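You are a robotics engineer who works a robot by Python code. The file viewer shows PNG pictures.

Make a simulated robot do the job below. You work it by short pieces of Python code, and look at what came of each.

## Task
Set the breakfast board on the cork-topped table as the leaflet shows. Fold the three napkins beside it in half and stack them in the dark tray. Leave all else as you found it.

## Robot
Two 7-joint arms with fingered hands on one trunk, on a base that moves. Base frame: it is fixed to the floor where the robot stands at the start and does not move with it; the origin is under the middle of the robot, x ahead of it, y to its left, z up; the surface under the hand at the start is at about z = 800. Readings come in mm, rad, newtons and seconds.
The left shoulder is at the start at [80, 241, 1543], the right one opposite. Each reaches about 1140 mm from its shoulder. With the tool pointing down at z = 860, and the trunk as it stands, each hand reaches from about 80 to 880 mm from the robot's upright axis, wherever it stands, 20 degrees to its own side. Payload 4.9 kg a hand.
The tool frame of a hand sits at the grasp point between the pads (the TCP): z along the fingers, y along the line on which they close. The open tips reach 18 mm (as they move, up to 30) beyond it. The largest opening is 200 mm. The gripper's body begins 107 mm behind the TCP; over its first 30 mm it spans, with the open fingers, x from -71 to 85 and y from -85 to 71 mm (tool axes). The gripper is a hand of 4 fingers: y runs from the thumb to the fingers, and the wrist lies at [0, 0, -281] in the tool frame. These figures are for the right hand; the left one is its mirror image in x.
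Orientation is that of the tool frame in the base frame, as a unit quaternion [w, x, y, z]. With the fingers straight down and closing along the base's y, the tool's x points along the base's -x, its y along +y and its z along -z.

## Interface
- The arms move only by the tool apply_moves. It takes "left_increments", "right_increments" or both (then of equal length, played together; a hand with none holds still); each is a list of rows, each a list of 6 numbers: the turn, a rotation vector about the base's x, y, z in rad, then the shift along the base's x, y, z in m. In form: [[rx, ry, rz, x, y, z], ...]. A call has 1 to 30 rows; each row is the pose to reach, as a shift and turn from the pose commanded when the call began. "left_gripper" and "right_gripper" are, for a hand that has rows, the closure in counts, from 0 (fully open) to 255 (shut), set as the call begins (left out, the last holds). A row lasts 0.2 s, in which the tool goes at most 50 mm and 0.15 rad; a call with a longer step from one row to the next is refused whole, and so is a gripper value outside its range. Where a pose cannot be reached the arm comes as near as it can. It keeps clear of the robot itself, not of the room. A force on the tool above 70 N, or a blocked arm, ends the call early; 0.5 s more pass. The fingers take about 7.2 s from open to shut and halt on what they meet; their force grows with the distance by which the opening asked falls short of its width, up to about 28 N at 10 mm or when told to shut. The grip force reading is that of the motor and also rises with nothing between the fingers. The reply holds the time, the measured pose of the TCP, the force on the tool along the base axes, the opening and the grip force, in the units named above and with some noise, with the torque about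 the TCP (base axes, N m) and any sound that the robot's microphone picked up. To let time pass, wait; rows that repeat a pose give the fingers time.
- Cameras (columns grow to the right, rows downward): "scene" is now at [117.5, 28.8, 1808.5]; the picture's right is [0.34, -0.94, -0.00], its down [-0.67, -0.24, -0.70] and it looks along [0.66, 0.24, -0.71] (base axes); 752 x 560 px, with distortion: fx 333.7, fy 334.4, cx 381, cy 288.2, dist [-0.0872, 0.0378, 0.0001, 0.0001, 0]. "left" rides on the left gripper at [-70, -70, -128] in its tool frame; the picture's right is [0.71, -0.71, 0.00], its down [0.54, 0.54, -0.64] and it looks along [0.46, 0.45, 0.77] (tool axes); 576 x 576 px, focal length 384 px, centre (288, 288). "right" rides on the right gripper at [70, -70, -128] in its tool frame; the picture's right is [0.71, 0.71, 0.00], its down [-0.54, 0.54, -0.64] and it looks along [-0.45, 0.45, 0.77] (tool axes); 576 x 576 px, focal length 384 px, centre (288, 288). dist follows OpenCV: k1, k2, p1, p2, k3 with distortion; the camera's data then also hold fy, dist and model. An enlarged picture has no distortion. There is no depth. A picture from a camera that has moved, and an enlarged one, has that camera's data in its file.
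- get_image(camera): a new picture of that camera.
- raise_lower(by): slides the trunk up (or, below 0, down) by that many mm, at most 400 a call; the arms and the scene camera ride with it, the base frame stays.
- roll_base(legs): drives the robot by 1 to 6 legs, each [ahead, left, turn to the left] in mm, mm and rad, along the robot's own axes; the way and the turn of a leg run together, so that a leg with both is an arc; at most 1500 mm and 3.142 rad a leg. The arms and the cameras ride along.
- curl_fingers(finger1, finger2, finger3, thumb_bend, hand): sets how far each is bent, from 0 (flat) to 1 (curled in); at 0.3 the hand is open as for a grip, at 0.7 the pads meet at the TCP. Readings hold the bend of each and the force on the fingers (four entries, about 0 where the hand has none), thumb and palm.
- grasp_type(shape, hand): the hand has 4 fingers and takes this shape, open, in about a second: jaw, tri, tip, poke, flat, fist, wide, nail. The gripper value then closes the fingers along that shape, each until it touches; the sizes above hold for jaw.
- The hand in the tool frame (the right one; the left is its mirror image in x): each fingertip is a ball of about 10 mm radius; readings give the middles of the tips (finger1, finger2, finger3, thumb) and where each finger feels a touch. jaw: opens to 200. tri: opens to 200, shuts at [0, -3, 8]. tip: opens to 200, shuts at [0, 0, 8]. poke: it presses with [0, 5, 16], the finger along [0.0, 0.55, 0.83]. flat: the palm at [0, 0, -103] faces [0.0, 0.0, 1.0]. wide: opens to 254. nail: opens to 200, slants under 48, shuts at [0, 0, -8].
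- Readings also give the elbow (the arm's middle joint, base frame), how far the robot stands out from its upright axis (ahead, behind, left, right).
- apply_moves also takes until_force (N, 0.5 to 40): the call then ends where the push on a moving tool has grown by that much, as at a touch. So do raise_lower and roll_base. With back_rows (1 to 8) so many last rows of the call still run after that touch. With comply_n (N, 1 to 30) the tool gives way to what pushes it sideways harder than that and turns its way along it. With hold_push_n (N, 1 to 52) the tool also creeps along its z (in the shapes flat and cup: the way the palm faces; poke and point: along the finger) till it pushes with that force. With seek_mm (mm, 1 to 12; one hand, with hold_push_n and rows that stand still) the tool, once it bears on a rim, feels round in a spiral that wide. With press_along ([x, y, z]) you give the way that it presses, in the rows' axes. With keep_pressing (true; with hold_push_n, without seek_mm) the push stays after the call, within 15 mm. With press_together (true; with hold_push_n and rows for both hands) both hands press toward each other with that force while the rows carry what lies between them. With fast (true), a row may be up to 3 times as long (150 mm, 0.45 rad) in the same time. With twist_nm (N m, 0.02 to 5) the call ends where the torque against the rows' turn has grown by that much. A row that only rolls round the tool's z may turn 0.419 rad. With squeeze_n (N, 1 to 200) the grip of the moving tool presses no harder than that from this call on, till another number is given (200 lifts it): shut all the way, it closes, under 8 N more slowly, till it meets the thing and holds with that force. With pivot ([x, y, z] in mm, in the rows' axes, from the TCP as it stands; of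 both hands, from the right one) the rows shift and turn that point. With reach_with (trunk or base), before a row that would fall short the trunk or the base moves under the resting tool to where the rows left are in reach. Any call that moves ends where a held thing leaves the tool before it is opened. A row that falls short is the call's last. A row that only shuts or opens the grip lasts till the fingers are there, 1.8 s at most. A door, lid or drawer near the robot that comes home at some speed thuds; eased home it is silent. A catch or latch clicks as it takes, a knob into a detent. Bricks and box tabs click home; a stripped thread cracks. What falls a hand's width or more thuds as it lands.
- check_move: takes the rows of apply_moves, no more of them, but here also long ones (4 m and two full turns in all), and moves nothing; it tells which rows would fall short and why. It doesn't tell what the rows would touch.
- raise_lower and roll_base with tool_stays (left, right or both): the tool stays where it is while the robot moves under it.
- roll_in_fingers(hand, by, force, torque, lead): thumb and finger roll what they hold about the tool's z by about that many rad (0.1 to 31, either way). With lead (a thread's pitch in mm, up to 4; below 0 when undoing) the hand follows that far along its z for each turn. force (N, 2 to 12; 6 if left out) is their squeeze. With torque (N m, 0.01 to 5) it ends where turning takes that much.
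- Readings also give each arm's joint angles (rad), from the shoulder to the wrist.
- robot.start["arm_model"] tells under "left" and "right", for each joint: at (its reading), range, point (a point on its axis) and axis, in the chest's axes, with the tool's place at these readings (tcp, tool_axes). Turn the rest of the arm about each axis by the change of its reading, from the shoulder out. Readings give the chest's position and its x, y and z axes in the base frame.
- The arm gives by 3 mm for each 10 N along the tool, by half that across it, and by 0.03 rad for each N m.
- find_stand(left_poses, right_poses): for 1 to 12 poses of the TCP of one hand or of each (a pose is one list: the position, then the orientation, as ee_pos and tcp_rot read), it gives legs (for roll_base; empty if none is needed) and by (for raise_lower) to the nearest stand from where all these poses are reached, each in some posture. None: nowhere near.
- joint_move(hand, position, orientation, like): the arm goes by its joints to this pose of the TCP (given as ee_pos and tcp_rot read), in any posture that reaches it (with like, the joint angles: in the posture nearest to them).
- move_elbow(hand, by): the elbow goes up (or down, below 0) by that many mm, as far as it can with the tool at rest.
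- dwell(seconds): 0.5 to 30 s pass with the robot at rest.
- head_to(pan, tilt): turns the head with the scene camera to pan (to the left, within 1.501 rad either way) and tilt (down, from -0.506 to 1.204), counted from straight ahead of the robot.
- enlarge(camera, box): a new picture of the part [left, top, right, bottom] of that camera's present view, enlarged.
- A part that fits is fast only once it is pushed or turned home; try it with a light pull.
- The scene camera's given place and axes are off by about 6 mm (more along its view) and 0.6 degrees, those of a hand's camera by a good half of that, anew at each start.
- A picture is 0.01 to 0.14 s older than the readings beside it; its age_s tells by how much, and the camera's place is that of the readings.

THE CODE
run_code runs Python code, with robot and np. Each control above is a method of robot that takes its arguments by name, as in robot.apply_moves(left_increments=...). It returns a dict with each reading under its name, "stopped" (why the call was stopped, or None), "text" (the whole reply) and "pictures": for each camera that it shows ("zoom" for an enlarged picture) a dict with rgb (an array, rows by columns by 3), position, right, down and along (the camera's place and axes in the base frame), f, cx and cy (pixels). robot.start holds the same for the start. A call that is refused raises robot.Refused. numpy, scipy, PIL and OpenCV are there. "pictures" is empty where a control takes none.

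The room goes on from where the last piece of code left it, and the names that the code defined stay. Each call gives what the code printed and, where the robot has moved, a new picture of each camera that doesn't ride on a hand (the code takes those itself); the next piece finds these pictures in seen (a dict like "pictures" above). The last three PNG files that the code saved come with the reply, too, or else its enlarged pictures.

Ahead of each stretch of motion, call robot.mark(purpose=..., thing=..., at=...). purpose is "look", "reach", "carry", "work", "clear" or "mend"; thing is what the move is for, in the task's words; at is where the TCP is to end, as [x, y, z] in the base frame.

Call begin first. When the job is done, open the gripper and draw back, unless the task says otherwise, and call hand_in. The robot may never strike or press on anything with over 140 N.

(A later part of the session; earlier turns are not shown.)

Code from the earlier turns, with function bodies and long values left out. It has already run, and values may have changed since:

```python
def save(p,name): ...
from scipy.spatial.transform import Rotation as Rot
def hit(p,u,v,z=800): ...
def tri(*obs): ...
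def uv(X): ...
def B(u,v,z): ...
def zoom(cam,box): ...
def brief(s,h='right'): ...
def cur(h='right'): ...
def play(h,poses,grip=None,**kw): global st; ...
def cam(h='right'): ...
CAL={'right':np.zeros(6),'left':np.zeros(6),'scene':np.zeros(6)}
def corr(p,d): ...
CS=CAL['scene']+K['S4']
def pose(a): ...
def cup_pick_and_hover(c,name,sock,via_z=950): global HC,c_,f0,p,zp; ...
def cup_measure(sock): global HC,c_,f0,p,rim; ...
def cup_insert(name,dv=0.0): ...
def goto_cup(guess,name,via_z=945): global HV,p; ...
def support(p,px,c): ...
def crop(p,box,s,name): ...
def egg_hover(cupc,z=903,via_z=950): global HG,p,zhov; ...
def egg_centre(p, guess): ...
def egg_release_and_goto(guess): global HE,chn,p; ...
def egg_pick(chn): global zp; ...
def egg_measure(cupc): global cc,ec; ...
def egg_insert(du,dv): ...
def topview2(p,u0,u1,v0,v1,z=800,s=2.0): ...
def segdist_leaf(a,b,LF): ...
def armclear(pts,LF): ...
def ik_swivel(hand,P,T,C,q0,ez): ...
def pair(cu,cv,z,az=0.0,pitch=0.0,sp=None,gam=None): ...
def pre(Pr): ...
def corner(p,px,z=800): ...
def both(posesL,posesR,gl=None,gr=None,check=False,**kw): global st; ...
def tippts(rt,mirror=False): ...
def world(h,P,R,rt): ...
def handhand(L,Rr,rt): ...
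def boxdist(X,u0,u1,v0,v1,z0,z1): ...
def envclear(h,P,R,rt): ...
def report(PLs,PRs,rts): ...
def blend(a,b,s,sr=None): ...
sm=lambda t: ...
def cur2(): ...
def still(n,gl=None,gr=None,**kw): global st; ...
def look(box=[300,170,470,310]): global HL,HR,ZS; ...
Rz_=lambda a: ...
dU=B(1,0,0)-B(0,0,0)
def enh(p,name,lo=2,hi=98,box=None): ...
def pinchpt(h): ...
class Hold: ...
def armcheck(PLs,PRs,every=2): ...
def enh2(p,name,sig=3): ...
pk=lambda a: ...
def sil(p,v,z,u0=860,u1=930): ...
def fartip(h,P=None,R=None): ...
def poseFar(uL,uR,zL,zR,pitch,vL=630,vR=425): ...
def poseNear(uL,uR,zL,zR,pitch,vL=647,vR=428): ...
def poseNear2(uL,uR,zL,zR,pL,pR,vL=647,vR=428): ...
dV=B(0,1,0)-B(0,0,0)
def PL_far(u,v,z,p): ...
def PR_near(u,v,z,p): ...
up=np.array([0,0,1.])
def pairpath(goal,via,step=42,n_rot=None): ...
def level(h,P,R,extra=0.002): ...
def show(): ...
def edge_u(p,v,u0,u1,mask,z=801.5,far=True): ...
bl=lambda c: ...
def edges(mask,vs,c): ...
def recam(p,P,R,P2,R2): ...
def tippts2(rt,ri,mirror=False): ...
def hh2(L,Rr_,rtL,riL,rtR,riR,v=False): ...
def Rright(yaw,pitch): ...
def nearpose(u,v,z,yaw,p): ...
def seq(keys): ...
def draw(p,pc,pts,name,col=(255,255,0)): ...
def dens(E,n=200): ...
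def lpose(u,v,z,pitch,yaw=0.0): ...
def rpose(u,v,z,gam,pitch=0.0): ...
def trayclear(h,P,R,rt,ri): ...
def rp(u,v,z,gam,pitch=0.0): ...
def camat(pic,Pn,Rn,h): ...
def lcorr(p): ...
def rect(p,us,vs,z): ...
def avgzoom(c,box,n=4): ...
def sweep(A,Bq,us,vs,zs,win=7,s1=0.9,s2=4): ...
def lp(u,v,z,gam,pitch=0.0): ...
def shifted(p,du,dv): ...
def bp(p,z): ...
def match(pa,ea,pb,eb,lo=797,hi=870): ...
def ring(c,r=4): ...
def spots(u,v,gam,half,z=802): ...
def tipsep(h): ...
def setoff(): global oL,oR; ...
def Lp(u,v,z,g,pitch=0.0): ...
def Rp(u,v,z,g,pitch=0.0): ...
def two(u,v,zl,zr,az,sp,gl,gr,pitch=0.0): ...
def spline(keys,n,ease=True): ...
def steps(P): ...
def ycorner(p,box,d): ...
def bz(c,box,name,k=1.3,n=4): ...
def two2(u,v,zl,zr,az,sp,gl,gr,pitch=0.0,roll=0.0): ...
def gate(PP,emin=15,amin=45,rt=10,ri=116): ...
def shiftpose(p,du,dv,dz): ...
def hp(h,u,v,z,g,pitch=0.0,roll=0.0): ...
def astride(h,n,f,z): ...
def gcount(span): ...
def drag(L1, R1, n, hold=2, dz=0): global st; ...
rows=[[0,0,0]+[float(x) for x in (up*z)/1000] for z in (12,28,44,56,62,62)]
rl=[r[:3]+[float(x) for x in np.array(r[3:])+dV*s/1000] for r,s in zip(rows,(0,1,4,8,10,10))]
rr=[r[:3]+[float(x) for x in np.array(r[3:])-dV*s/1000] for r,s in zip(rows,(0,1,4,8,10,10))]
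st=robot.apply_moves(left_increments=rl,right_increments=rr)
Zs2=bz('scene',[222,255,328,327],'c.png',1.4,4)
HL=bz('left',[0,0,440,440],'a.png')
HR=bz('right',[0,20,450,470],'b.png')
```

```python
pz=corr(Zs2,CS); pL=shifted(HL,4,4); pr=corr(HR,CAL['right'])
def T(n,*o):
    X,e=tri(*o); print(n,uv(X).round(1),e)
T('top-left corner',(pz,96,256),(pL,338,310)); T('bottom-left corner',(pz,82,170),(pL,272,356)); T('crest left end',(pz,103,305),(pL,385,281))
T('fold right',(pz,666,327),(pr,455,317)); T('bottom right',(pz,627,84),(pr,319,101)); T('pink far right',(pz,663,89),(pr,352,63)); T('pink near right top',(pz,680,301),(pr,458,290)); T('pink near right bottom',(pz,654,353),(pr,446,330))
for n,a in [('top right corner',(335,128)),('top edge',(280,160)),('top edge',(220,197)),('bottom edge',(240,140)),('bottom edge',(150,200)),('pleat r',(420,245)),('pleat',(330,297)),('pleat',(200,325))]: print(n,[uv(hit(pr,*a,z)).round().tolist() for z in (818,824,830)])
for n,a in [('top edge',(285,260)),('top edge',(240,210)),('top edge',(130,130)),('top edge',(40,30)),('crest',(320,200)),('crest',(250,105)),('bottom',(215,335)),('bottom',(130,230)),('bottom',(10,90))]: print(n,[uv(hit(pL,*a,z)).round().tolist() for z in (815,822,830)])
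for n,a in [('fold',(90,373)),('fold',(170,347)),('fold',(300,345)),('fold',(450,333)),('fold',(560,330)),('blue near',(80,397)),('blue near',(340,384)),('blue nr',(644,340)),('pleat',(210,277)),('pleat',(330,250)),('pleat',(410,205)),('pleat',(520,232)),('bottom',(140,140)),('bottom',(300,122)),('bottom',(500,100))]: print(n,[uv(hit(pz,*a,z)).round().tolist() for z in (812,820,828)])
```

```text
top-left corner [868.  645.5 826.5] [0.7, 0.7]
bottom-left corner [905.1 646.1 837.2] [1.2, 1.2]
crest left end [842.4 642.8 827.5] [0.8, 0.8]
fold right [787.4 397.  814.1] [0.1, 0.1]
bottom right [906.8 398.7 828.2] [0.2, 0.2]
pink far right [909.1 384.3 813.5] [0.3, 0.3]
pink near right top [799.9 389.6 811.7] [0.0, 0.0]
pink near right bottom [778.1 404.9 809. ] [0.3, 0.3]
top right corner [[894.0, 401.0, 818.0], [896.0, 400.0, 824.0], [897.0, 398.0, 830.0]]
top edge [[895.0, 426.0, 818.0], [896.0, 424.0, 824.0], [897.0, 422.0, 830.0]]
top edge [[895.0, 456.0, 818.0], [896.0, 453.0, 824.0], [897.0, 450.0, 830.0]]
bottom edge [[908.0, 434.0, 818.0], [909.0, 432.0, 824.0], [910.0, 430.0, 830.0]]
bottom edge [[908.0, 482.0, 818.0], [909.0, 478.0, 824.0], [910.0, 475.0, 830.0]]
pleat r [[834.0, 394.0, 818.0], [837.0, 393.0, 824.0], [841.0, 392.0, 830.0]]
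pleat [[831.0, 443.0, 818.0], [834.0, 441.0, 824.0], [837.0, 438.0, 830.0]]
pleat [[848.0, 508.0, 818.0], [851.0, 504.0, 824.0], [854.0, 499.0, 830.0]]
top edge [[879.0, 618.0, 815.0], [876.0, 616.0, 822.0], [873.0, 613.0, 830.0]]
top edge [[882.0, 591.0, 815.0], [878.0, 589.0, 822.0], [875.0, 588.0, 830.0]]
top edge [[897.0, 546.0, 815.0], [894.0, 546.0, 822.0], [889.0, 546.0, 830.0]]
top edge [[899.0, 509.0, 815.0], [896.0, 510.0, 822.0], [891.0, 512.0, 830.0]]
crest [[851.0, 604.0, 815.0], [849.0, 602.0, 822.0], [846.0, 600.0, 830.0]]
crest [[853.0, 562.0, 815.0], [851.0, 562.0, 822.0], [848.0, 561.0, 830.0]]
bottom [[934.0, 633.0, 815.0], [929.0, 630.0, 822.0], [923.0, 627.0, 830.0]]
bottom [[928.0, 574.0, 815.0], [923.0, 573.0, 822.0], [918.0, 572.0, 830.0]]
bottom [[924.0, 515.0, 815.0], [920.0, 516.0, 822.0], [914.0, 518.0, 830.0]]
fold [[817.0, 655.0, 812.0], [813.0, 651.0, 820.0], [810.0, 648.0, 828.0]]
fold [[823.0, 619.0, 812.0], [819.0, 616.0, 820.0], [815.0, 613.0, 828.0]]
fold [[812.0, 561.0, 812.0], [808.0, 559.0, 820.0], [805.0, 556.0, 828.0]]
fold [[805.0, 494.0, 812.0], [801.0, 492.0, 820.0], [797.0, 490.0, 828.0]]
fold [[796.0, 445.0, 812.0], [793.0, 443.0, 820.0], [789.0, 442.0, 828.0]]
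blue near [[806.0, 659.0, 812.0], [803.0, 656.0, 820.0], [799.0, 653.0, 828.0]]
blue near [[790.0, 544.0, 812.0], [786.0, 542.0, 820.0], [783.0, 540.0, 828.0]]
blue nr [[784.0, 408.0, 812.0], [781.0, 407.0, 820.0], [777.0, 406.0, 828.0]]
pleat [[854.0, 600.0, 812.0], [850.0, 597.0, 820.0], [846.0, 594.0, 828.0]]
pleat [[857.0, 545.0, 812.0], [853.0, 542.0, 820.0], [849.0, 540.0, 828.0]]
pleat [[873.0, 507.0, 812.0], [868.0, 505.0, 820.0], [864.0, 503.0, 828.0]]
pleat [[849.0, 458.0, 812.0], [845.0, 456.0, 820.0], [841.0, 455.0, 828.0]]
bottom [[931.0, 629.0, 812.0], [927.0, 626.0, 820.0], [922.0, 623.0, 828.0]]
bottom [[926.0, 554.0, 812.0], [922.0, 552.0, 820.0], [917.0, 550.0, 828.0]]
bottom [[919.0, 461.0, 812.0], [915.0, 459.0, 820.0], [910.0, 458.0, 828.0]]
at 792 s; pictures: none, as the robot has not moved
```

```python
def ballpose(h,n,f):
    n=np.array(n,float); f=np.array(f,float); d=f-n; g=np.degrees(np.arctan2(d[1],d[0])); pit=-np.arctan2(d[2],np.hypot(d[0],d[1]))
    R0=(lp if h=='left' else rpose)(0,0,0,g,0)[1]; ax=-dU*np.sin(np.radians(g))+dV*np.cos(np.radians(g))
    R=Rot.from_rotvec(ax*pit).as_matrix()@R0; c=(n+f)/2
    return (B(*c)-R@np.array([0,0,8.0]),R),np.linalg.norm(d)
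def balls(h):
    P,R=cur(h); t=np.array(st[h+'_fingertips']); a,b=uv(P+R@t[1]),uv(P+R@t[3]); return (a,b) if a[0]<b[0] else (b,a)
n0,f0=balls('left'); b=uv(cur('right')[0])
kl=[(0,*n0,*f0),(0.55,827,620,852,889,630,866),(1,830,621,828.5,891,630,844)]
kr=[(0,b[0],b[1],b[2],15.8),(0.5,835,360,935,14),(1,820,330,975,12)]
KL=spline(kl,10); PP=[(ballpose('left',k[:3],k[3:])[0],hp('right',*y)) for k,y in zip(KL,spline(kr,10))]
print(ballpose('left',KL[-1][:3],KL[-1][3:])[1],[round(hh2(x,y,35,146,35,146),1) for x,y in PP],trayclear('left',*PP[-1][0],32,146))
PL,PR=gate(PP,emin=8,rt=34,ri=146)
robot.mark(purpose='mend',thing='yellow napkin',at=[float(x) for x in PL[-1][0]])
both(PL,PR,gl=gcount(63.6),gr=225); print(balls('left'),tipsep('left'))
Zs2=bz('scene',[222,255,328,327],'c.png',1.4,4); HL=bz('left',[80,80,440,440],'a.png'); HR=cam('right'); save(HR,'b.png')
```

```text
63.578691398926914 [np.float64(19.5), np.float64(23.3), np.float64(28.9), np.float64(33.9), np.float64(27.6), np.float64(25.7), np.float64(30.1), np.float64(38.8), np.float64(46.2), np.float64(50.2)] [39.5, 37.1, 105.9, 44.4]
(8, 0.06) (17, 0.009) 19.5 {'leaf': 130, 'tray': 36, 'board': 86, 'holder': 361} [59, 201]
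t 794.6 stop None | pos [970.  432.8 843.6] uv [858.47 625.5  843.6 ] F [0.3, -0.3, 0.3] w 44.8 g 0.0 | elbow [ 462.93  835.86 1254.  ] q [1.337, 0.895, -2.061, 1.735, 0.588, -1.147, 0.895] chest z 1548.9
t 794.6 stop None | pos [871.  152.5 975. ] uv [820.07 330.72 975.  ] F [0.7, 0.9, -1.7] w 23.7 g 0.1 | elbow [ 783.66  -40.53 1447.  ] q [0.258, 1.384, -2.066, 1.735, 1.274, -1.121, -1.759] chest z 1548.9
(array([829.84, 622.35, 827.64]), array([890.99, 630.9 , 843.3 ])) 63.7
at 795 s; pictures: scene, c.png, a.png, b.png
```

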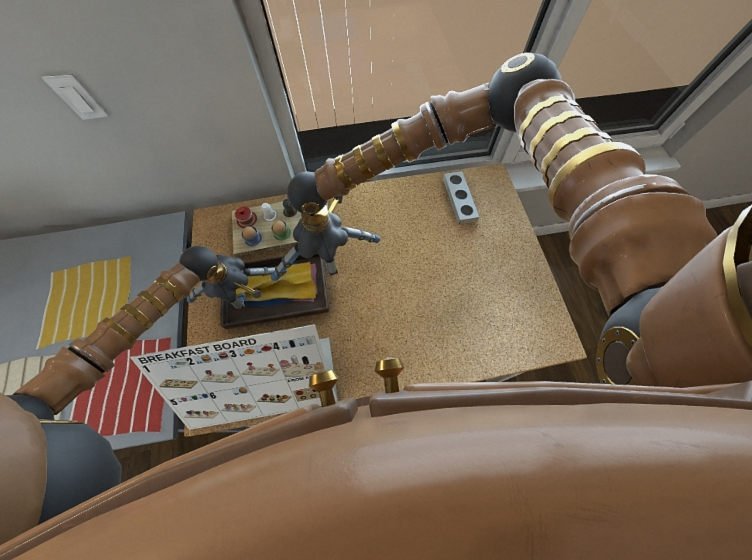

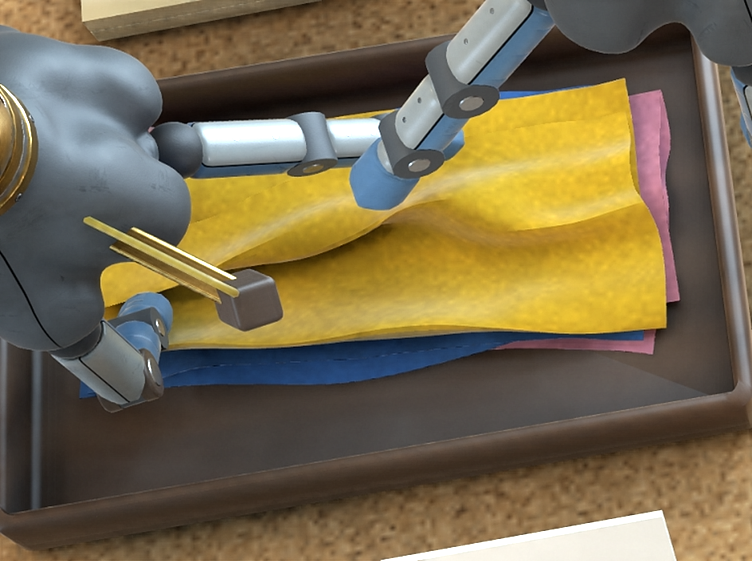

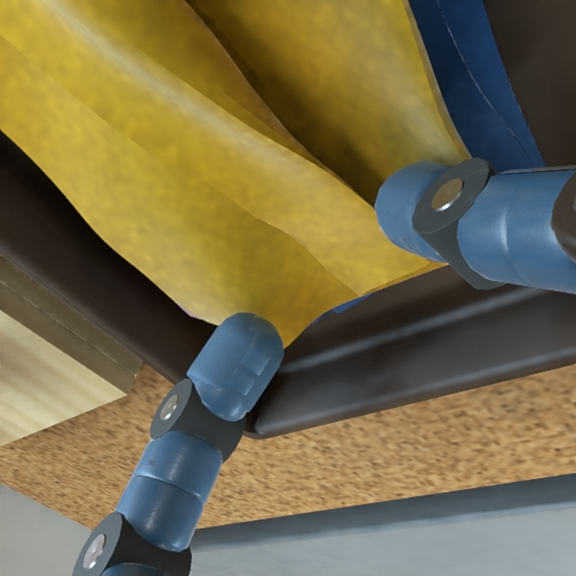

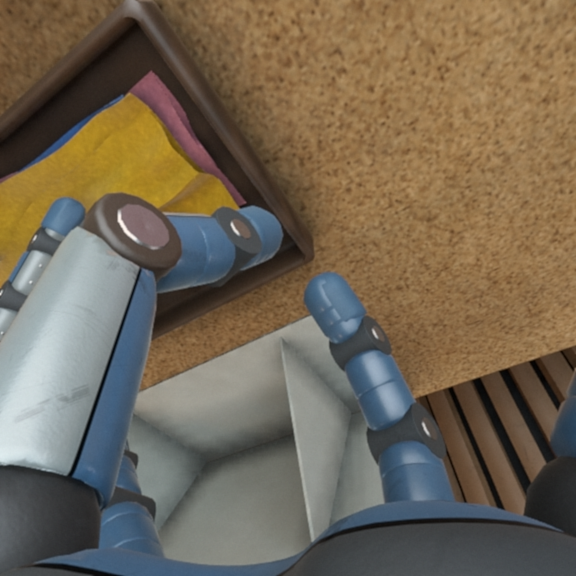

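```python
n0,f0=balls('left'); d0=f0-n0
pts=[(0,*n0),(0.22,836,622.5,828.5),(0.5,843,623,833),(0.8,851,623.5,839),(1,856,624,841)]
KL=spline(pts,9); PL=[]
for i,k in enumerate(KL):
    pit=np.radians(14.2-9*(i+1)/9); g=np.radians(8); d=63.6*np.array([np.cos(pit)*np.cos(g),np.cos(pit)*np.sin(g),np.sin(pit)])
    PL.append(ballpose('left',k,k+d)[0])
print(trayclear('left',*PL[-1],32,146)); gate([(p,cur('right')) for p in PL],emin=8,rt=32,ri=146)
robot.mark(purpose='mend',thing='yellow napkin',at=[float(x) for x in PL[-1][0]])
play('left',PL); print(balls('left'))
Zs2=bz('scene',[222,255,328,327],'c.png',1.4,4); HL=bz('left',[80,80,440,440],'a.png')
```

```text
[76.6, 14.6, 110.8, 42.2]
(5, 0.017) (0, 0.0) 47.2 {'leaf': 136, 'tray': 15, 'board': 50, 'holder': 361} [61, 226]
t 796.9 stop None | pos [998.5 429.4 852.2] uv [887.05 628.11 852.2 ] F [-0.5, 0.2, 0.3] w 44.8 g 0.1 | elbow [ 520.33  825.6  1271.  ] q [1.176, 0.935, -1.93, 1.593, 0.82, -1.227, 0.794] chest z 1548.4
(array([856.39, 624.81, 840.64]), array([919.2 , 633.28, 847.05]))
at 797 s; pictures: scene, c.png, a.png
```

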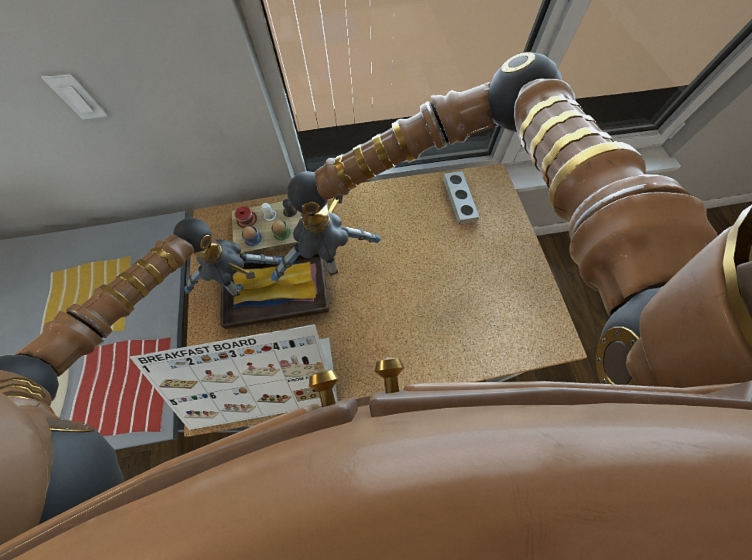

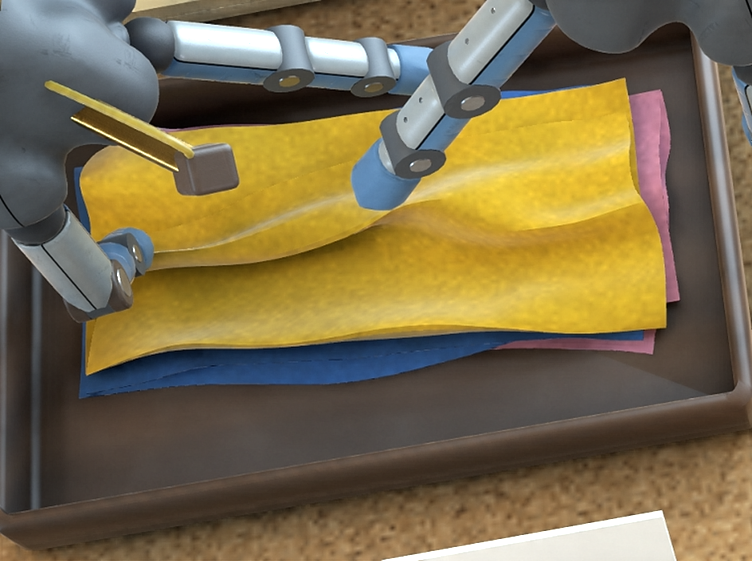

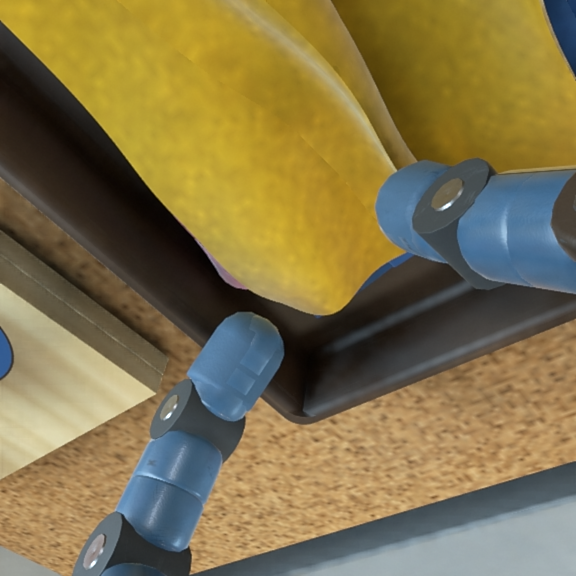

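```python
Zs3=bz('scene',[224,268,274,305],'c.png',1.4,6); Zl=bz('left',[200,60,400,260],'a.png',1.35,5)
pz=corr(Zs3,CS); pL=shifted(Zl,4,4)
```

```text
at 797 s; pictures: c.png, a.png
```

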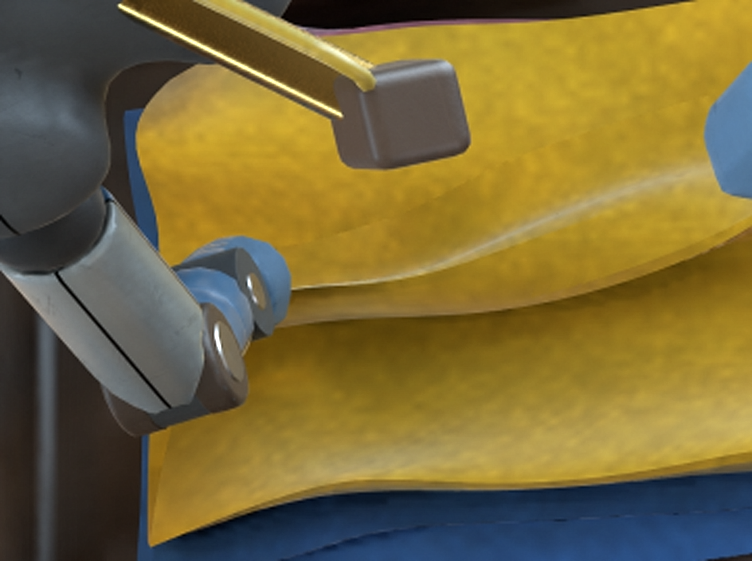

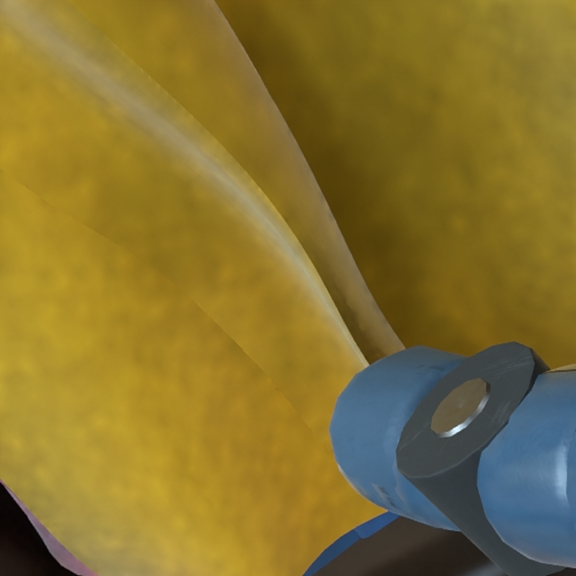

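```python
print('crest'); match(pL,[(366,366),(335,305),(300,250),(240,185),(160,125),(80,65)],pz,[(292,289),(340,285),(400,275),(470,250),(540,220),(620,188),(700,168)],805,880)
print('second fold'); match(pL,[(403,347),(360,275),(320,190),(270,95),(215,5)],pz,[(280,328),(340,320),(420,317),(500,310),(580,292),(660,266),(750,230)],805,880)
print('edge'); match(pL,[(308,428),(250,355),(190,298),(100,235),(10,178)],pz,[(280,246),(350,228),(420,202),(480,172),(560,143),(640,118),(700,100)],805,880)
print([[uv(hit(pL,*a,z)).round().tolist() for z in (820,828)] for a in [(308,428),(190,298),(10,178)]])
```

```text
crest
(366, 366) [[860.0, 617.0, 834.0]]
(335, 305) [[860.0, 609.0, 832.0], [860.0, 608.0, 832.0]]
(300, 250) [[859.0, 599.0, 833.0]]
(240, 185) [[861.0, 589.0, 832.0], [861.0, 588.0, 831.0]]
(160, 125) [[866.0, 578.0, 827.0]]
(80, 65) [[870.0, 567.0, 825.0]]
second fold
(403, 347) [[859.0, 624.0, 820.0]]
(360, 275) [[858.0, 612.0, 819.0]]
(320, 190) [[856.0, 599.0, 819.0]]
(270, 95) [[854.0, 585.0, 820.0]]
(215, 5) [[853.0, 572.0, 820.0], [854.0, 572.0, 819.0]]
edge
(308, 428) []
(250, 355) [[878.0, 612.0, 821.0]]
(190, 298) [[878.0, 599.0, 825.0]]
(100, 235) [[884.0, 585.0, 822.0]]
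(10, 178) [[893.0, 573.0, 813.0]]
[[[879.0, 628.0, 820.0], [876.0, 624.0, 828.0]], [[880.0, 600.0, 820.0], [877.0, 598.0, 828.0]], [[890.0, 572.0, 820.0], [886.0, 571.0, 828.0]]]
at 797 s; pictures: none, as the robot has not moved
```

```python
n0,f0=balls('left')
pts=[(0,*n0,5.8),(0.14,852,624,844,8),(0.32,844,622.5,838,12),(0.48,843,622,828.5,15),(0.62,849,622.5,827,16),(1,863,624,828,16)]
KL=spline(pts,14); PL=[]
for k in KL:
    pit=np.radians(k[3]); g=np.radians(6); d=63.6*np.array([np.cos(pit)*np.cos(g),np.cos(pit)*np.sin(g),np.sin(pit)])
    PL.append(ballpose('left',k[:3],k[:3]+d)[0])
print(trayclear('left',*PL[-1],32,146)); gate([(p,cur('right')) for p in PL],emin=8,rt=32,ri=146)
robot.mark(purpose='mend',thing='yellow napkin',at=[float(x) for x in PL[-1][0]])
play('left',PL); print(balls('left'))
Zs3=bz('scene',[222,262,282,307],'c.png',1.4,5); Zl=bz('left',[160,60,420,320],'a.png',1.35,4)
pz=corr(Zs3,CS); pL=shifted(Zl,4,4)
```

```text
[62.3, 10.1, 107.0, 44.3]
(5, 0.037) (0, 0.0) 47.2 {'leaf': 137, 'tray': 10, 'board': 52, 'holder': 361} [61, 225]
t 800.3 stop None | pos [1002.5  427.2  844.6] uv [891.42 626.8  844.6 ] F [-0.9, -1.7, -0.5] w 44.8 g 0.1 | elbow [ 483.38  831.02 1258.  ] q [1.278, 0.902, -2.016, 1.67, 0.614, -1.094, 0.836] chest z 1549.2
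(array([863.19, 624.91, 827.76]), array([924.15, 630.67, 845.3 ]))
at 800 s; pictures: scene, c.png, a.png
```

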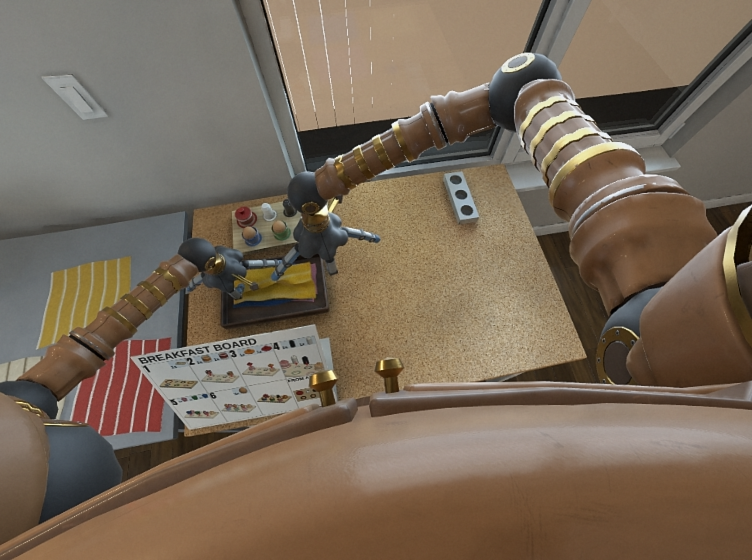

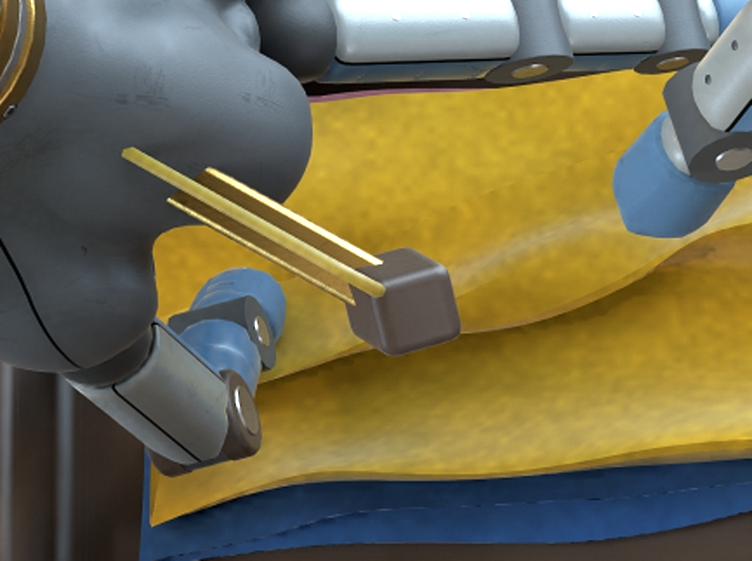

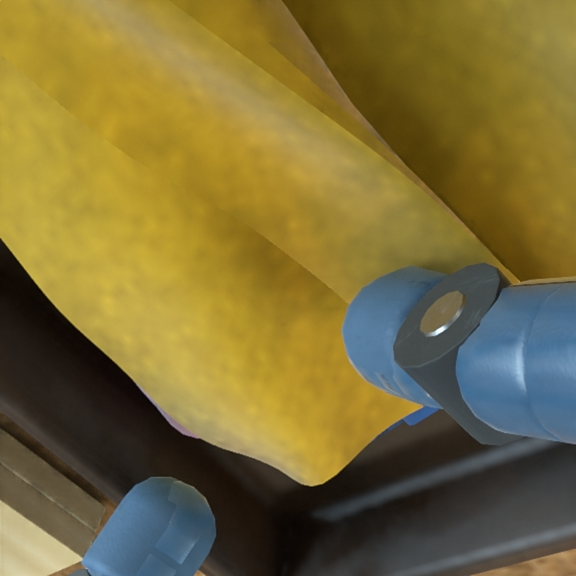

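```python
HLf=cam('left'); save(HLf,'b.png'); S0=zoom('scene',[20,190,240,355]); save(S0,'c.png')
pz=corr(Zs3,CS); pL=shifted(Zl,4,4)
print('edge',[[uv(hit(pL,*a,z)).round().tolist() for z in (818,824)] for a in [(348,303),(290,258),(220,208),(100,135)]])
print('crest'); match(pL,[(515,280),(450,210),(400,160),(350,103),(290,10)],pz,[(260,380),(340,355),(460,334),(540,322),(600,297),(680,255)],805,880)
```

```text
edge [[[877.0, 621.0, 818.0], [873.0, 618.0, 824.0]], [[880.0, 607.0, 818.0], [876.0, 605.0, 824.0]], [[884.0, 592.0, 818.0], [880.0, 590.0, 824.0]], [[892.0, 570.0, 818.0], [888.0, 570.0, 824.0]]]
crest
(515, 280) [[837.0, 616.0, 844.0]]
(450, 210) [[848.0, 611.0, 825.0]]
(400, 160) [[852.0, 602.0, 819.0]]
(350, 103) [[857.0, 594.0, 809.0]]
(290, 10) [[853.0, 575.0, 816.0]]
at 800 s; pictures: b.png, c.png
```

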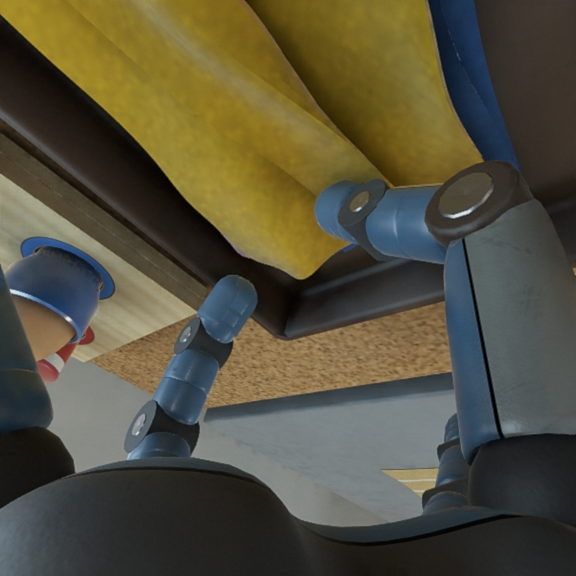

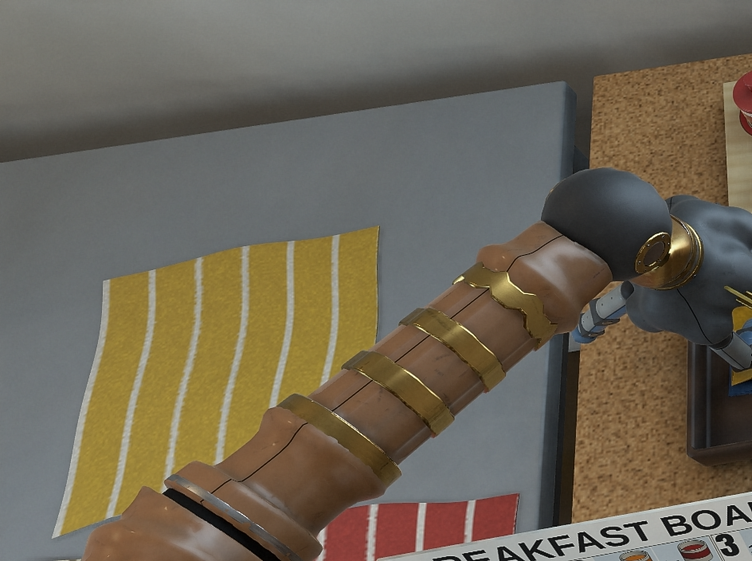

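```python
p0=corr(S0,CS); plf=shifted(HLf,4,4)
T('towel corner',(p0,379,226),(plf,382,470)); T('grey corner',(p0,566,82),(plf,215,420))
print([uv(hit(p0,*a,800)).round().tolist() for a in [(594,76),(580,400),(572,520)]],[uv(hit(p0,*a,800)).round().tolist() for a in [(566,82),(545,400)]])
SP=np.array([-146,0,-12.7])
def probe(h,u,v,z,g,roll,pitch=0.0):
    R=hp(h,0,0,0,g,pitch,-np.radians(roll))[1]; return (B(u,v,z)-R@SP,R)
def spare(h):
    P,R=cur(h); t=np.array(st[h+'_fingertips']); return uv(P+R@t[0 if h=='left' else 2])
print(np.round(st['left_fingertips']),np.round(st['right_fingertips']))
Rp_=probe('right',828,620,822,0,17)
for u in (863,890,915):
    Lp_=probe('left',u,623,823,0,11)
    print(u,uv(Lp_[0]).round(),hh2(Lp_,Rp_,16,146,16,146,True),trayclear('left',*Lp_,16,146),envclear('left',*Lp_,16))
print(uv(Rp_[0]).round(),trayclear('right',*Rp_,16,146),envclear('right',*Rp_,16),[uv(Rp_[0]+Rp_[1]@np.array(t)).round() for t in ([0,16,8],[0,-16,8])])
```

```text
towel corner [1076.8 1023.3  800.2] [1.4, 1.4]
grey corner [1234.7  849.2  788.4] [8.2, 8.2]
[[1232.0, 805.0, 800.0], [836.0, 808.0, 800.0], [714.0, 811.0, 800.0]] [[1230.0, 836.0, 800.0], [843.0, 841.0, 800.0]]
[[-146.    0.  -13.]
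 [   1.   32.    8.]
 [ 146.    0.  -14.]
 [   1.  -32.    8.]] [[ 146.    0.  -13.]
 [   0.   22.    8.]
 [-146.    0.  -13.]
 [  -0.  -21.    8.]]
863 [863. 769. 838.] (np.float64(14.4), array([-145.,    0.,  -12.]), array([-145.,    0.,  -12.])) [88.7, 65.5, 246.6, 29.9] {'leaf': np.float64(189.21840719764882), 'tray': np.float64(29.935832725240793), 'board': np.float64(120.224087695771), 'holder': np.float64(750.63475273286)}
890 [890. 769. 838.] (np.float64(40.9), array([-141.,    0.,  -16.]), array([-141.,    0.,  -16.])) [105.8, 38.7, 246.6, 29.9] {'leaf': np.float64(212.59834029913083), 'tray': np.float64(29.935832725240694), 'board': np.float64(93.4088450256857), 'holder': np.float64(747.488859956208)}
915 [915. 769. 838.] (np.float64(65.5), array([-138.,    0.,  -19.]), array([-138.,    0.,  -19.])) [124.5, 14.0, 246.6, 29.9] {'leaf': np.float64(234.61144497039072), 'tray': np.float64(13.947567476373411), 'board': np.float64(68.57509148763043), 'holder': np.float64(745.4246733754044)}
[828. 477. 853.] [43.6, 68.7, 63.8, 54.7] {'leaf': np.float64(153.4818191985922), 'tray': np.float64(43.64972454228563), 'board': np.float64(110.22177646727101), 'holder': np.float64(485.52753227706216)} [array([812., 474., 845.]), array([844., 474., 845.])]
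at 800 s; pictures: none, as the robot has not moved
```

```python
def slerp_path(A,Bp,n,lift=0,lead=0.0):
    from scipy.spatial.transform import Slerp
    S=Slerp([0,1],Rot.from_matrix([A[1],Bp[1]])); w=np.r_[0.35,0.7,np.ones(n-4),0.7,0.35]; s=np.cumsum(w)/w.sum(); out=[]
    for x in s:
        y=np.clip((x-lead)/(1-lead),0,1); y=y*y*(3-2*y) if lead else y
        out.append((A[0]+(Bp[0]-A[0])*y+up*lift*np.sin(np.pi*min(1,x**0.6)),S(y).as_matrix()))
    return out
TL=probe('left',864,622,850,0,11); TRp=probe('right',831,620,852,0,17)
PL=slerp_path(cur('left'),TL,13,lift=32,lead=0.08); PR=slerp_path(cur('right'),TRp,13,lift=10,lead=0.15)
PP=list(zip(PL,PR)); print([round(hh2(a,b,26,146,21,146)) for a,b in PP]); print([min(trayclear('left',*p,28,146)) for p in PL])
print([round(uv(p[0]+p[1]@SP)[2]) for p in PL])
PL,PR=gate(PP,emin=8,rt=26,ri=146); armcheck(PL,PR,4)
robot.mark(purpose='mend',thing='yellow napkin',at=[float(x) for x in TL[0]])
both(PL+[PL[-1]]*2,PR+[PR[-1]]*2,gl=236); print(spare('left'),spare('right'))
M0={h:(np.array(st[h+'_mean force']),np.array(st[h+'_moment'])) for h in ('left','right')}; print(M0)
Zs3=bz('scene',[222,262,282,307],'c.png',1.4,5); HR=cam('right'); save(HR,'b.png')
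```

```text
[51, 49, 51, 51, 51, 53, 59, 45, 32, 22, 15, 13, 12]
[20.3, 28.1, 35.0, 39.3, 32.0, 25.1, 25.5, 33.4, 46.2, 58.4, 52.6, 47.3, 45.7]
[870, 880, 886, 888, 887, 884, 879, 874, 868, 862, 856, 852, 850]
(21, 0.05) (28, 0.058) 12.3 {'leaf': 133, 'tray': 21, 'board': 63, 'holder': 363} [76, 173]
left [(0, 0.0, 76, 1261), (4, 0.0, 104, 1285), (8, 0.0, 126, 1315), (12, 0.0, 125, 1319)] [ 1.21  1.07 -1.99  1.51  0.88 -1.27  0.57]
right [(0, 0.0, 228, 1448), (4, 0.0, 219, 1441), (8, 0.0, 185, 1393), (12, 0.0, 173, 1367)] [-0.37  1.19 -1.97  0.89  1.44 -1.32 -1.75]
t 803.7 stop None | pos [1004.7  570.7  865.2] uv [863.66 767.6  865.2 ] F [-0.4, -0.6, 0.4] w 14.8 g 0.0 | elbow [ 517.86  865.98 1323.  ] q [1.22, 1.079, -2.004, 1.536, 0.866, -1.274, 0.592] chest z 1549.0
t 803.7 stop None | pos [912.  293.3 881.8] uv [830.82 476.97 881.8 ] F [-1.0, 0.7, 0.4] w 23.7 g 0.0 | elbow [ 720.81  216.   1368.  ] q [-0.361, 1.189, -1.965, 0.92, 1.417, -1.325, -1.728] chest z 1549.0
[863.68 628.9  845.86] [831.23 620.35 851.46]
{'left': (array([-0.41, -0.55,  0.29]), array([ 0.07, -0.14, -0.11])), 'right': (array([-0.94,  0.71,  0.37]), array([-0.03, -0.1 , -0.11]))}
at 804 s; pictures: scene, c.png, b.png
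```

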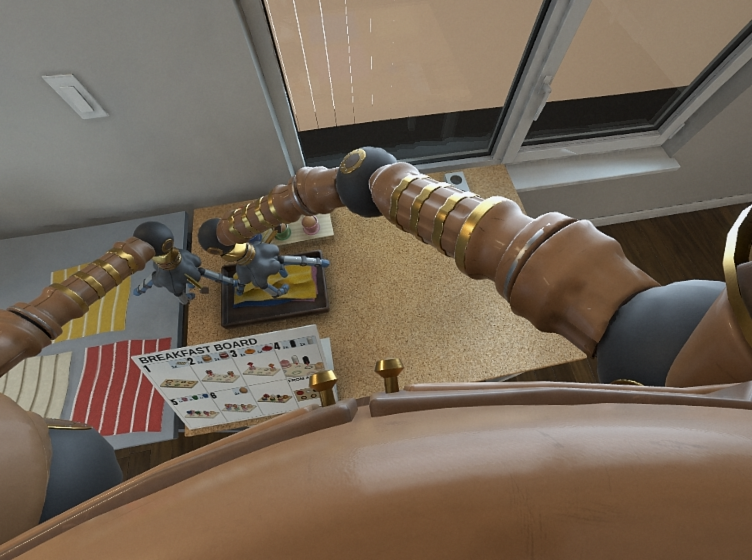

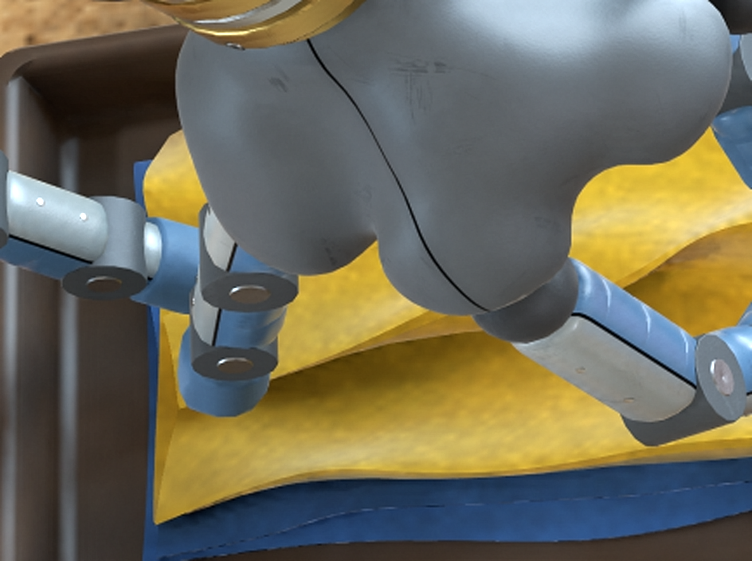

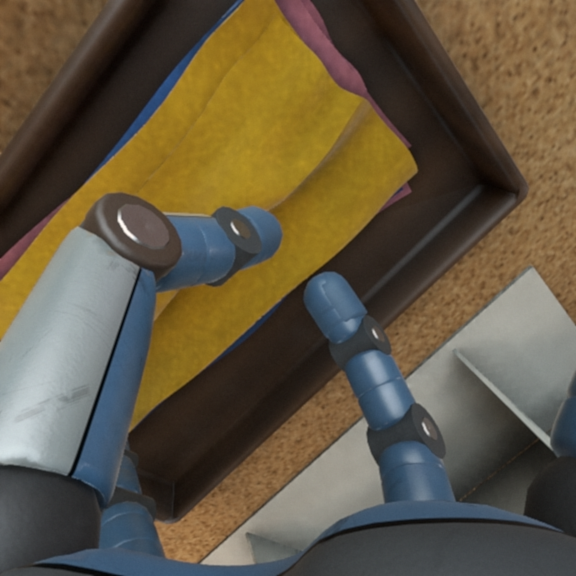

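```python
pz=corr(Zs3,CS)
print('crest',[[uv(hit(pz,*a,z)).round().tolist() for z in (820,828)] for a in [(180,406),(280,375),(350,353)]])
print('fold',[[uv(hit(pz,*a,z)).round().tolist() for z in (814,822)] for a in [(158,522),(240,492),(320,476)]])
R0=cur('right'); s0=spare('right')
tgt=np.array([829,620.5,822.5]); d=tgt-s0
PR=[(R0[0]+dU*d[0]*min(1,2*s)+dV*d[1]*min(1,2*s)+up*d[2]*s,R0[1]) for s in (0.12,0.35,0.6,0.8,0.92,1,1,1)]
robot.mark(purpose='mend',thing='yellow napkin',at=[float(x) for x in PR[-1][0]])
gate([(cur('left'),p) for p in PR],emin=8,rt=20,ri=146)
play('right',PR); print(spare('left'),spare('right'),st['right_mean force'],st['right_moment'],st['right_finger forces'])
Zs3=bz('scene',[222,262,282,307],'c.png',1.4,5)
```

```text
crest [[[845.0, 646.0, 820.0], [841.0, 642.0, 828.0]], [[848.0, 620.0, 820.0], [844.0, 617.0, 828.0]], [[851.0, 602.0, 820.0], [847.0, 599.0, 828.0]]]
fold [[[816.0, 654.0, 814.0], [812.0, 651.0, 822.0]], [[820.0, 633.0, 814.0], [817.0, 630.0, 822.0]], [[821.0, 613.0, 814.0], [817.0, 610.0, 822.0]]]
(0, 0.0) (7, 0.0) 11.8 {'leaf': 147, 'tray': 41, 'board': 107, 'holder': 486} [125, 156]
t 805.4 stop None | pos [910.2 293.9 852.7] uv [828.94 477.18 852.7 ] F [-0.2, 0.6, 1.4] w 23.7 g 0.2 | elbow [ 705.74  229.15 1351.  ] q [-0.405, 1.15, -1.979, 0.827, 1.433, -1.283, -1.765] chest z 1548.3
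[863.49 632.25 842.86] [829.34 620.56 822.36] [-0.19, 0.81, 1.31] [0.01, 0.09, -0.15] [0.0, 0.0, 0.1, 0.0, 0.1, 0.2]
at 805 s; pictures: scene, c.png
```

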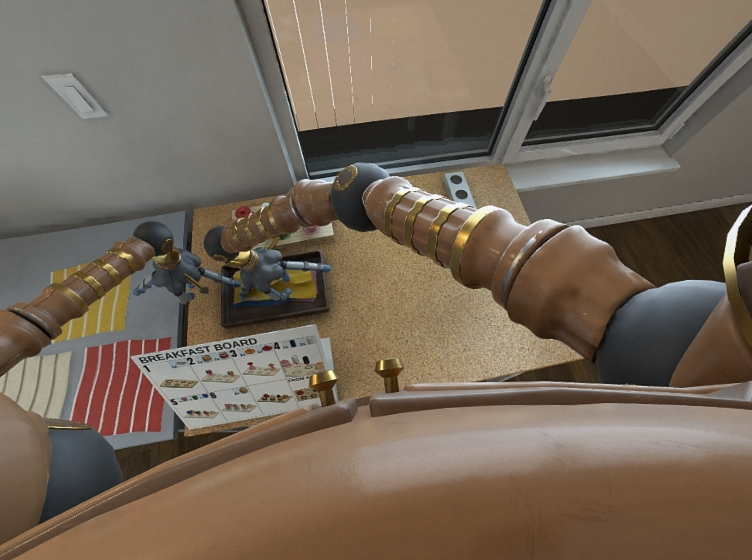

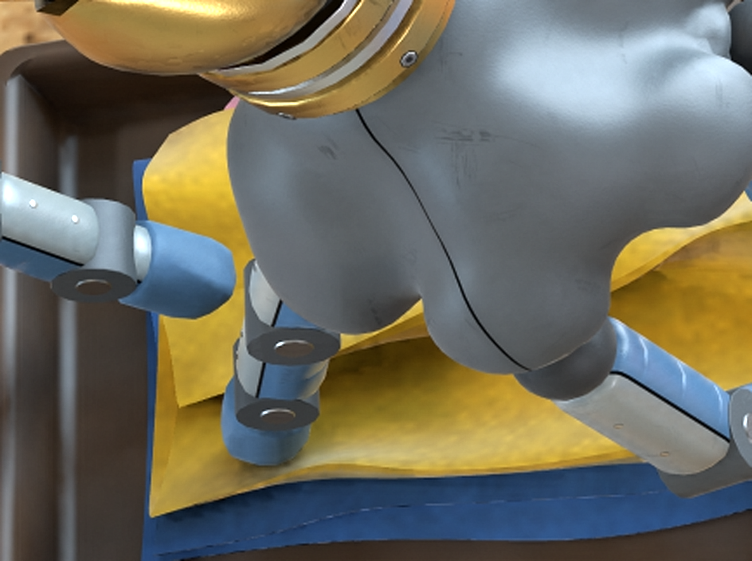

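```python
print(np.round(st['left_fingertips'],1),st['left_bend'],st['left_gripper_width'],st['left_grasp_force'])
rows=[[0,0,0,0,0,-z/1000] for z in (1.5,3,4,4,4,4)]
st=robot.apply_moves(right_increments=rows); brief(st,'right')
print(spare('left'),spare('right'),st['right_mean force'],st['right_moment'],st['right_finger forces'],np.round(st['right_fingertips'],1),st['right_bend'])
print(np.round(st['left_fingertips'],1),st['left_bend'],st['left_gripper_width'],st['left_grasp_force'])
Zs3=bz('scene',[222,262,282,307],'c.png',1.4,5)
```

```text
[[-137.2   -0.1   -4.6]
 [  -0.6   16.1    8. ]
 [ 143.8   -0.4  -11.4]
 [   0.1  -17.1    8.1]] [0.07, 0.68, 0.0, 0.67] 14.8 0.0
t 806.7 stop None | pos [910.2 294.  849.4] uv [828.92 477.28 849.4 ] F [-0.2, 1.9, 2.2] w 23.7 g 0.1 | elbow [ 704.55  229.92 1349.  ] q [-0.408, 1.145, -1.977, 0.817, 1.431, -1.278, -1.77] chest z 1548.3
[863.3  632.16 842.84] [829.32 620.66 819.06] [-0.24, 1.87, 2.31] [-0.11, 0.07, -0.15] [0.0, 0.1, 0.1, 0.0, 0.0, 0.0] [[ 145.9    0.4  -12.6]
 [   0.5   21.6    7.6]
 [-146.     0.1  -12.7]
 [  -0.2  -21.2    7.9]] [0.0, 0.66, 0.0, 0.65]
[[-137.2   -0.1   -4.6]
 [  -0.6   16.1    8. ]
 [ 143.8   -0.4  -11.4]
 [   0.1  -17.1    8.1]] [0.07, 0.68, 0.0, 0.67] 14.8 0.1
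at 807 s; pictures: scene, c.png
```

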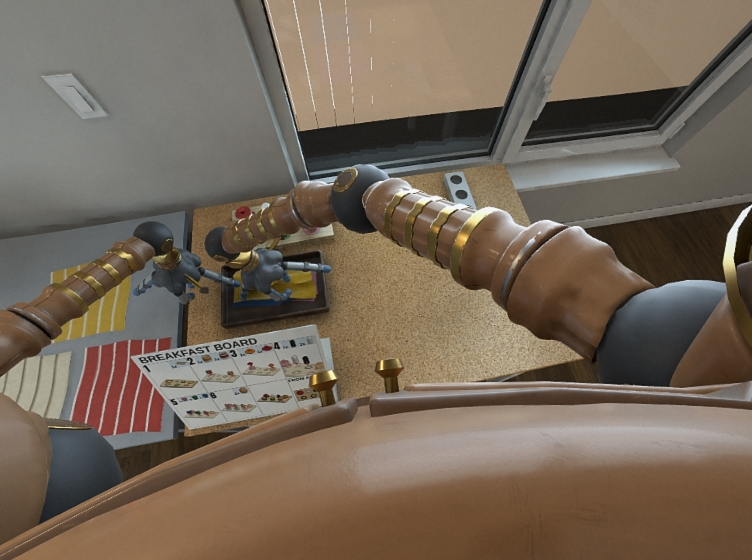

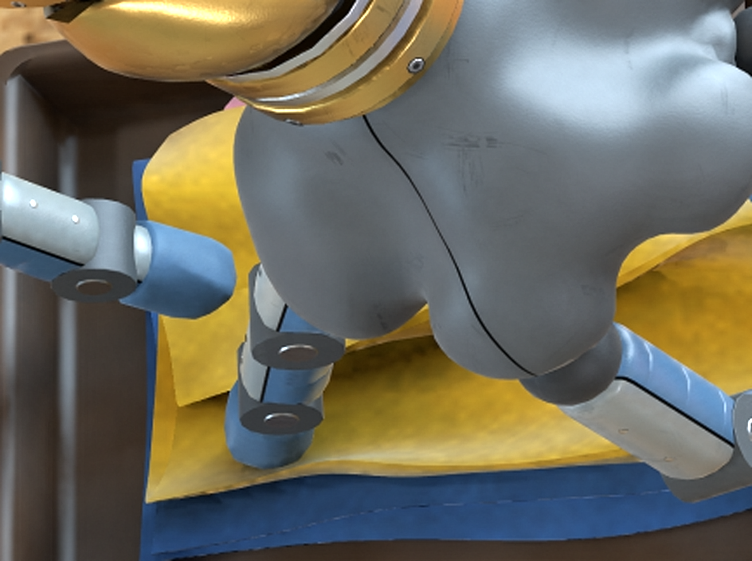

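```python
rows=[[0,0,0,0,0,-z/1000] for z in (1.5,3,3,3,3)]
st=robot.apply_moves(right_increments=rows); brief(st,'right')
print(spare('right'),st['right_mean force'],st['right_moment'],st['right_finger forces'],np.round(st['right_fingertips'],1),st['right_bend'],st.get('right_touch'))
Zs3=bz('scene',[222,262,282,307],'c.png',1.4,5)
```

```text
t 808.2 stop None | pos [910.6 294.3 846.6] uv [829.25 477.66 846.6 ] F [0.1, 1.6, 3.0] w 23.7 g 0.1 | elbow [ 703.78  228.73 1347.  ] q [-0.407, 1.141, -1.976, 0.815, 1.428, -1.267, -1.773] chest z 1548.3
[829.12 621.61 818.67] [0.12, 1.42, 3.14] [0.22, 0.02, -0.06] [0.0, 0.0, 0.0, 0.1, 0.0, 0.0] [[ 145.9    0.4  -12.6]
 [   0.5   21.6    7.6]
 [-146.     0.4  -13.7]
 [  -0.2  -21.2    7.9]] [0.0, 0.66, 0.0, 0.65] None
at 808 s; pictures: scene, c.png
```

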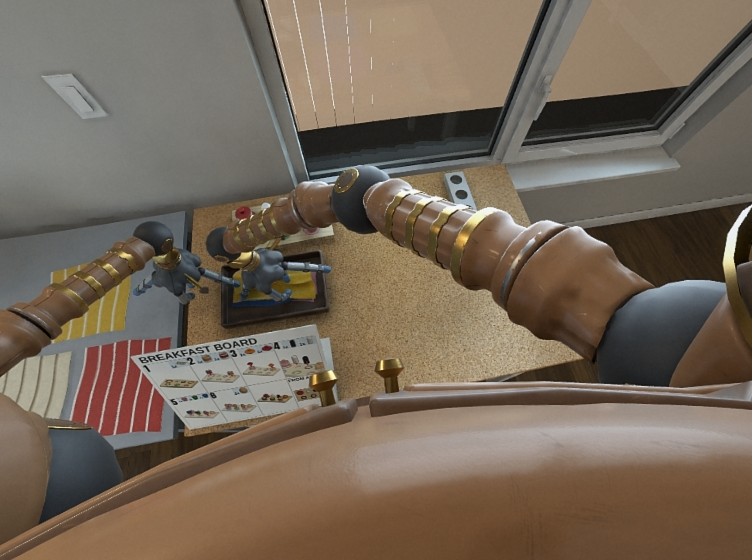

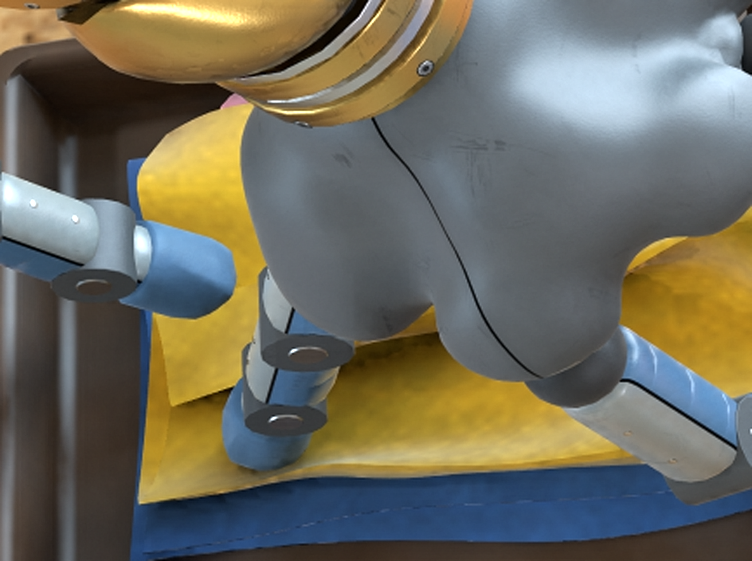

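```python
st=robot.curl_fingers(finger1=0.0,hand='left'); print(np.round(st['left_fingertips'],1),st['left_bend'],spare('left'),spare('right'))
s0=spare('left'); d=np.array([864.5,622,822.5])-s0; print(d)
assert abs(d[0])<8 and abs(d[1])<14 and -32<d[2]<-15
ss=(0.12,0.35,0.6,0.8,0.92,1,1,1)
rl=[[0,0,0]+[float(x) for x in (dU*d[0]*min(1,2*s)+dV*d[1]*min(1,2*s)+up*d[2]*s)/1000] for s in ss]
rr=[[0,0,0,0,0,-z/1000] for z in (1.5,3,3.5,3.5,3.5,3.5,3.5,3.5)]
robot.mark(purpose='mend',thing='yellow napkin',at=[float(x) for x in cur('left')[0]+np.array(rl[-1][3:])*1000])
st=robot.apply_moves(left_increments=rl,right_increments=rr); brief(st,'left'); brief(st,'right')
for h in ('left','right'): print(h,spare(h),st[h+'_mean force'],st[h+'_moment'],np.round(st[h+'_fingertips'][0 if h=='left' else 2],1))
Zs3=bz('scene',[222,262,282,307],'c.png',1.4,5)
```

```text
[[-143.2    0.6  -10.7]
 [  -0.6   16.1    8. ]
 [ 143.8   -0.4  -11.4]
 [   0.1  -17.1    8.1]] [0.0, 0.68, 0.0, 0.67] [863.96 625.08 847.75] [828.98 621.79 818.57]
[  0.54  -3.08 -25.25]
t 811.6 stop None | pos [1004.2  568.2  840.1] uv [863.69 765.05 840.1 ] F [0.6, -0.7, 0.1] w 135.1 g 0.1 | elbow [ 520.15  855.22 1308.  ] q [1.203, 1.044, -2.011, 1.48, 0.845, -1.243, 0.581] chest z 1548.3
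t 811.6 stop None | pos [911.1 294.9 844.2] uv [829.61 478.35 844.2 ] F [-0.8, 1.3, 4.0] w 23.7 g 0.0 | elbow [ 704.2   226.78 1346.  ] q [-0.401, 1.138, -1.974, 0.817, 1.424, -1.257, -1.777] chest z 1548.3
left [863.99 618.02 826.25] [0.54, -0.69, 0.04] [0.07, 0.12, -0.13] [-146.9    0.4  -15.2]
right [829.25 622.61 817.9 ] [-0.92, 0.67, 4.7] [0.51, 0.0, -0.06] [-146.     0.4  -13.7]
at 812 s; pictures: scene, c.png
```

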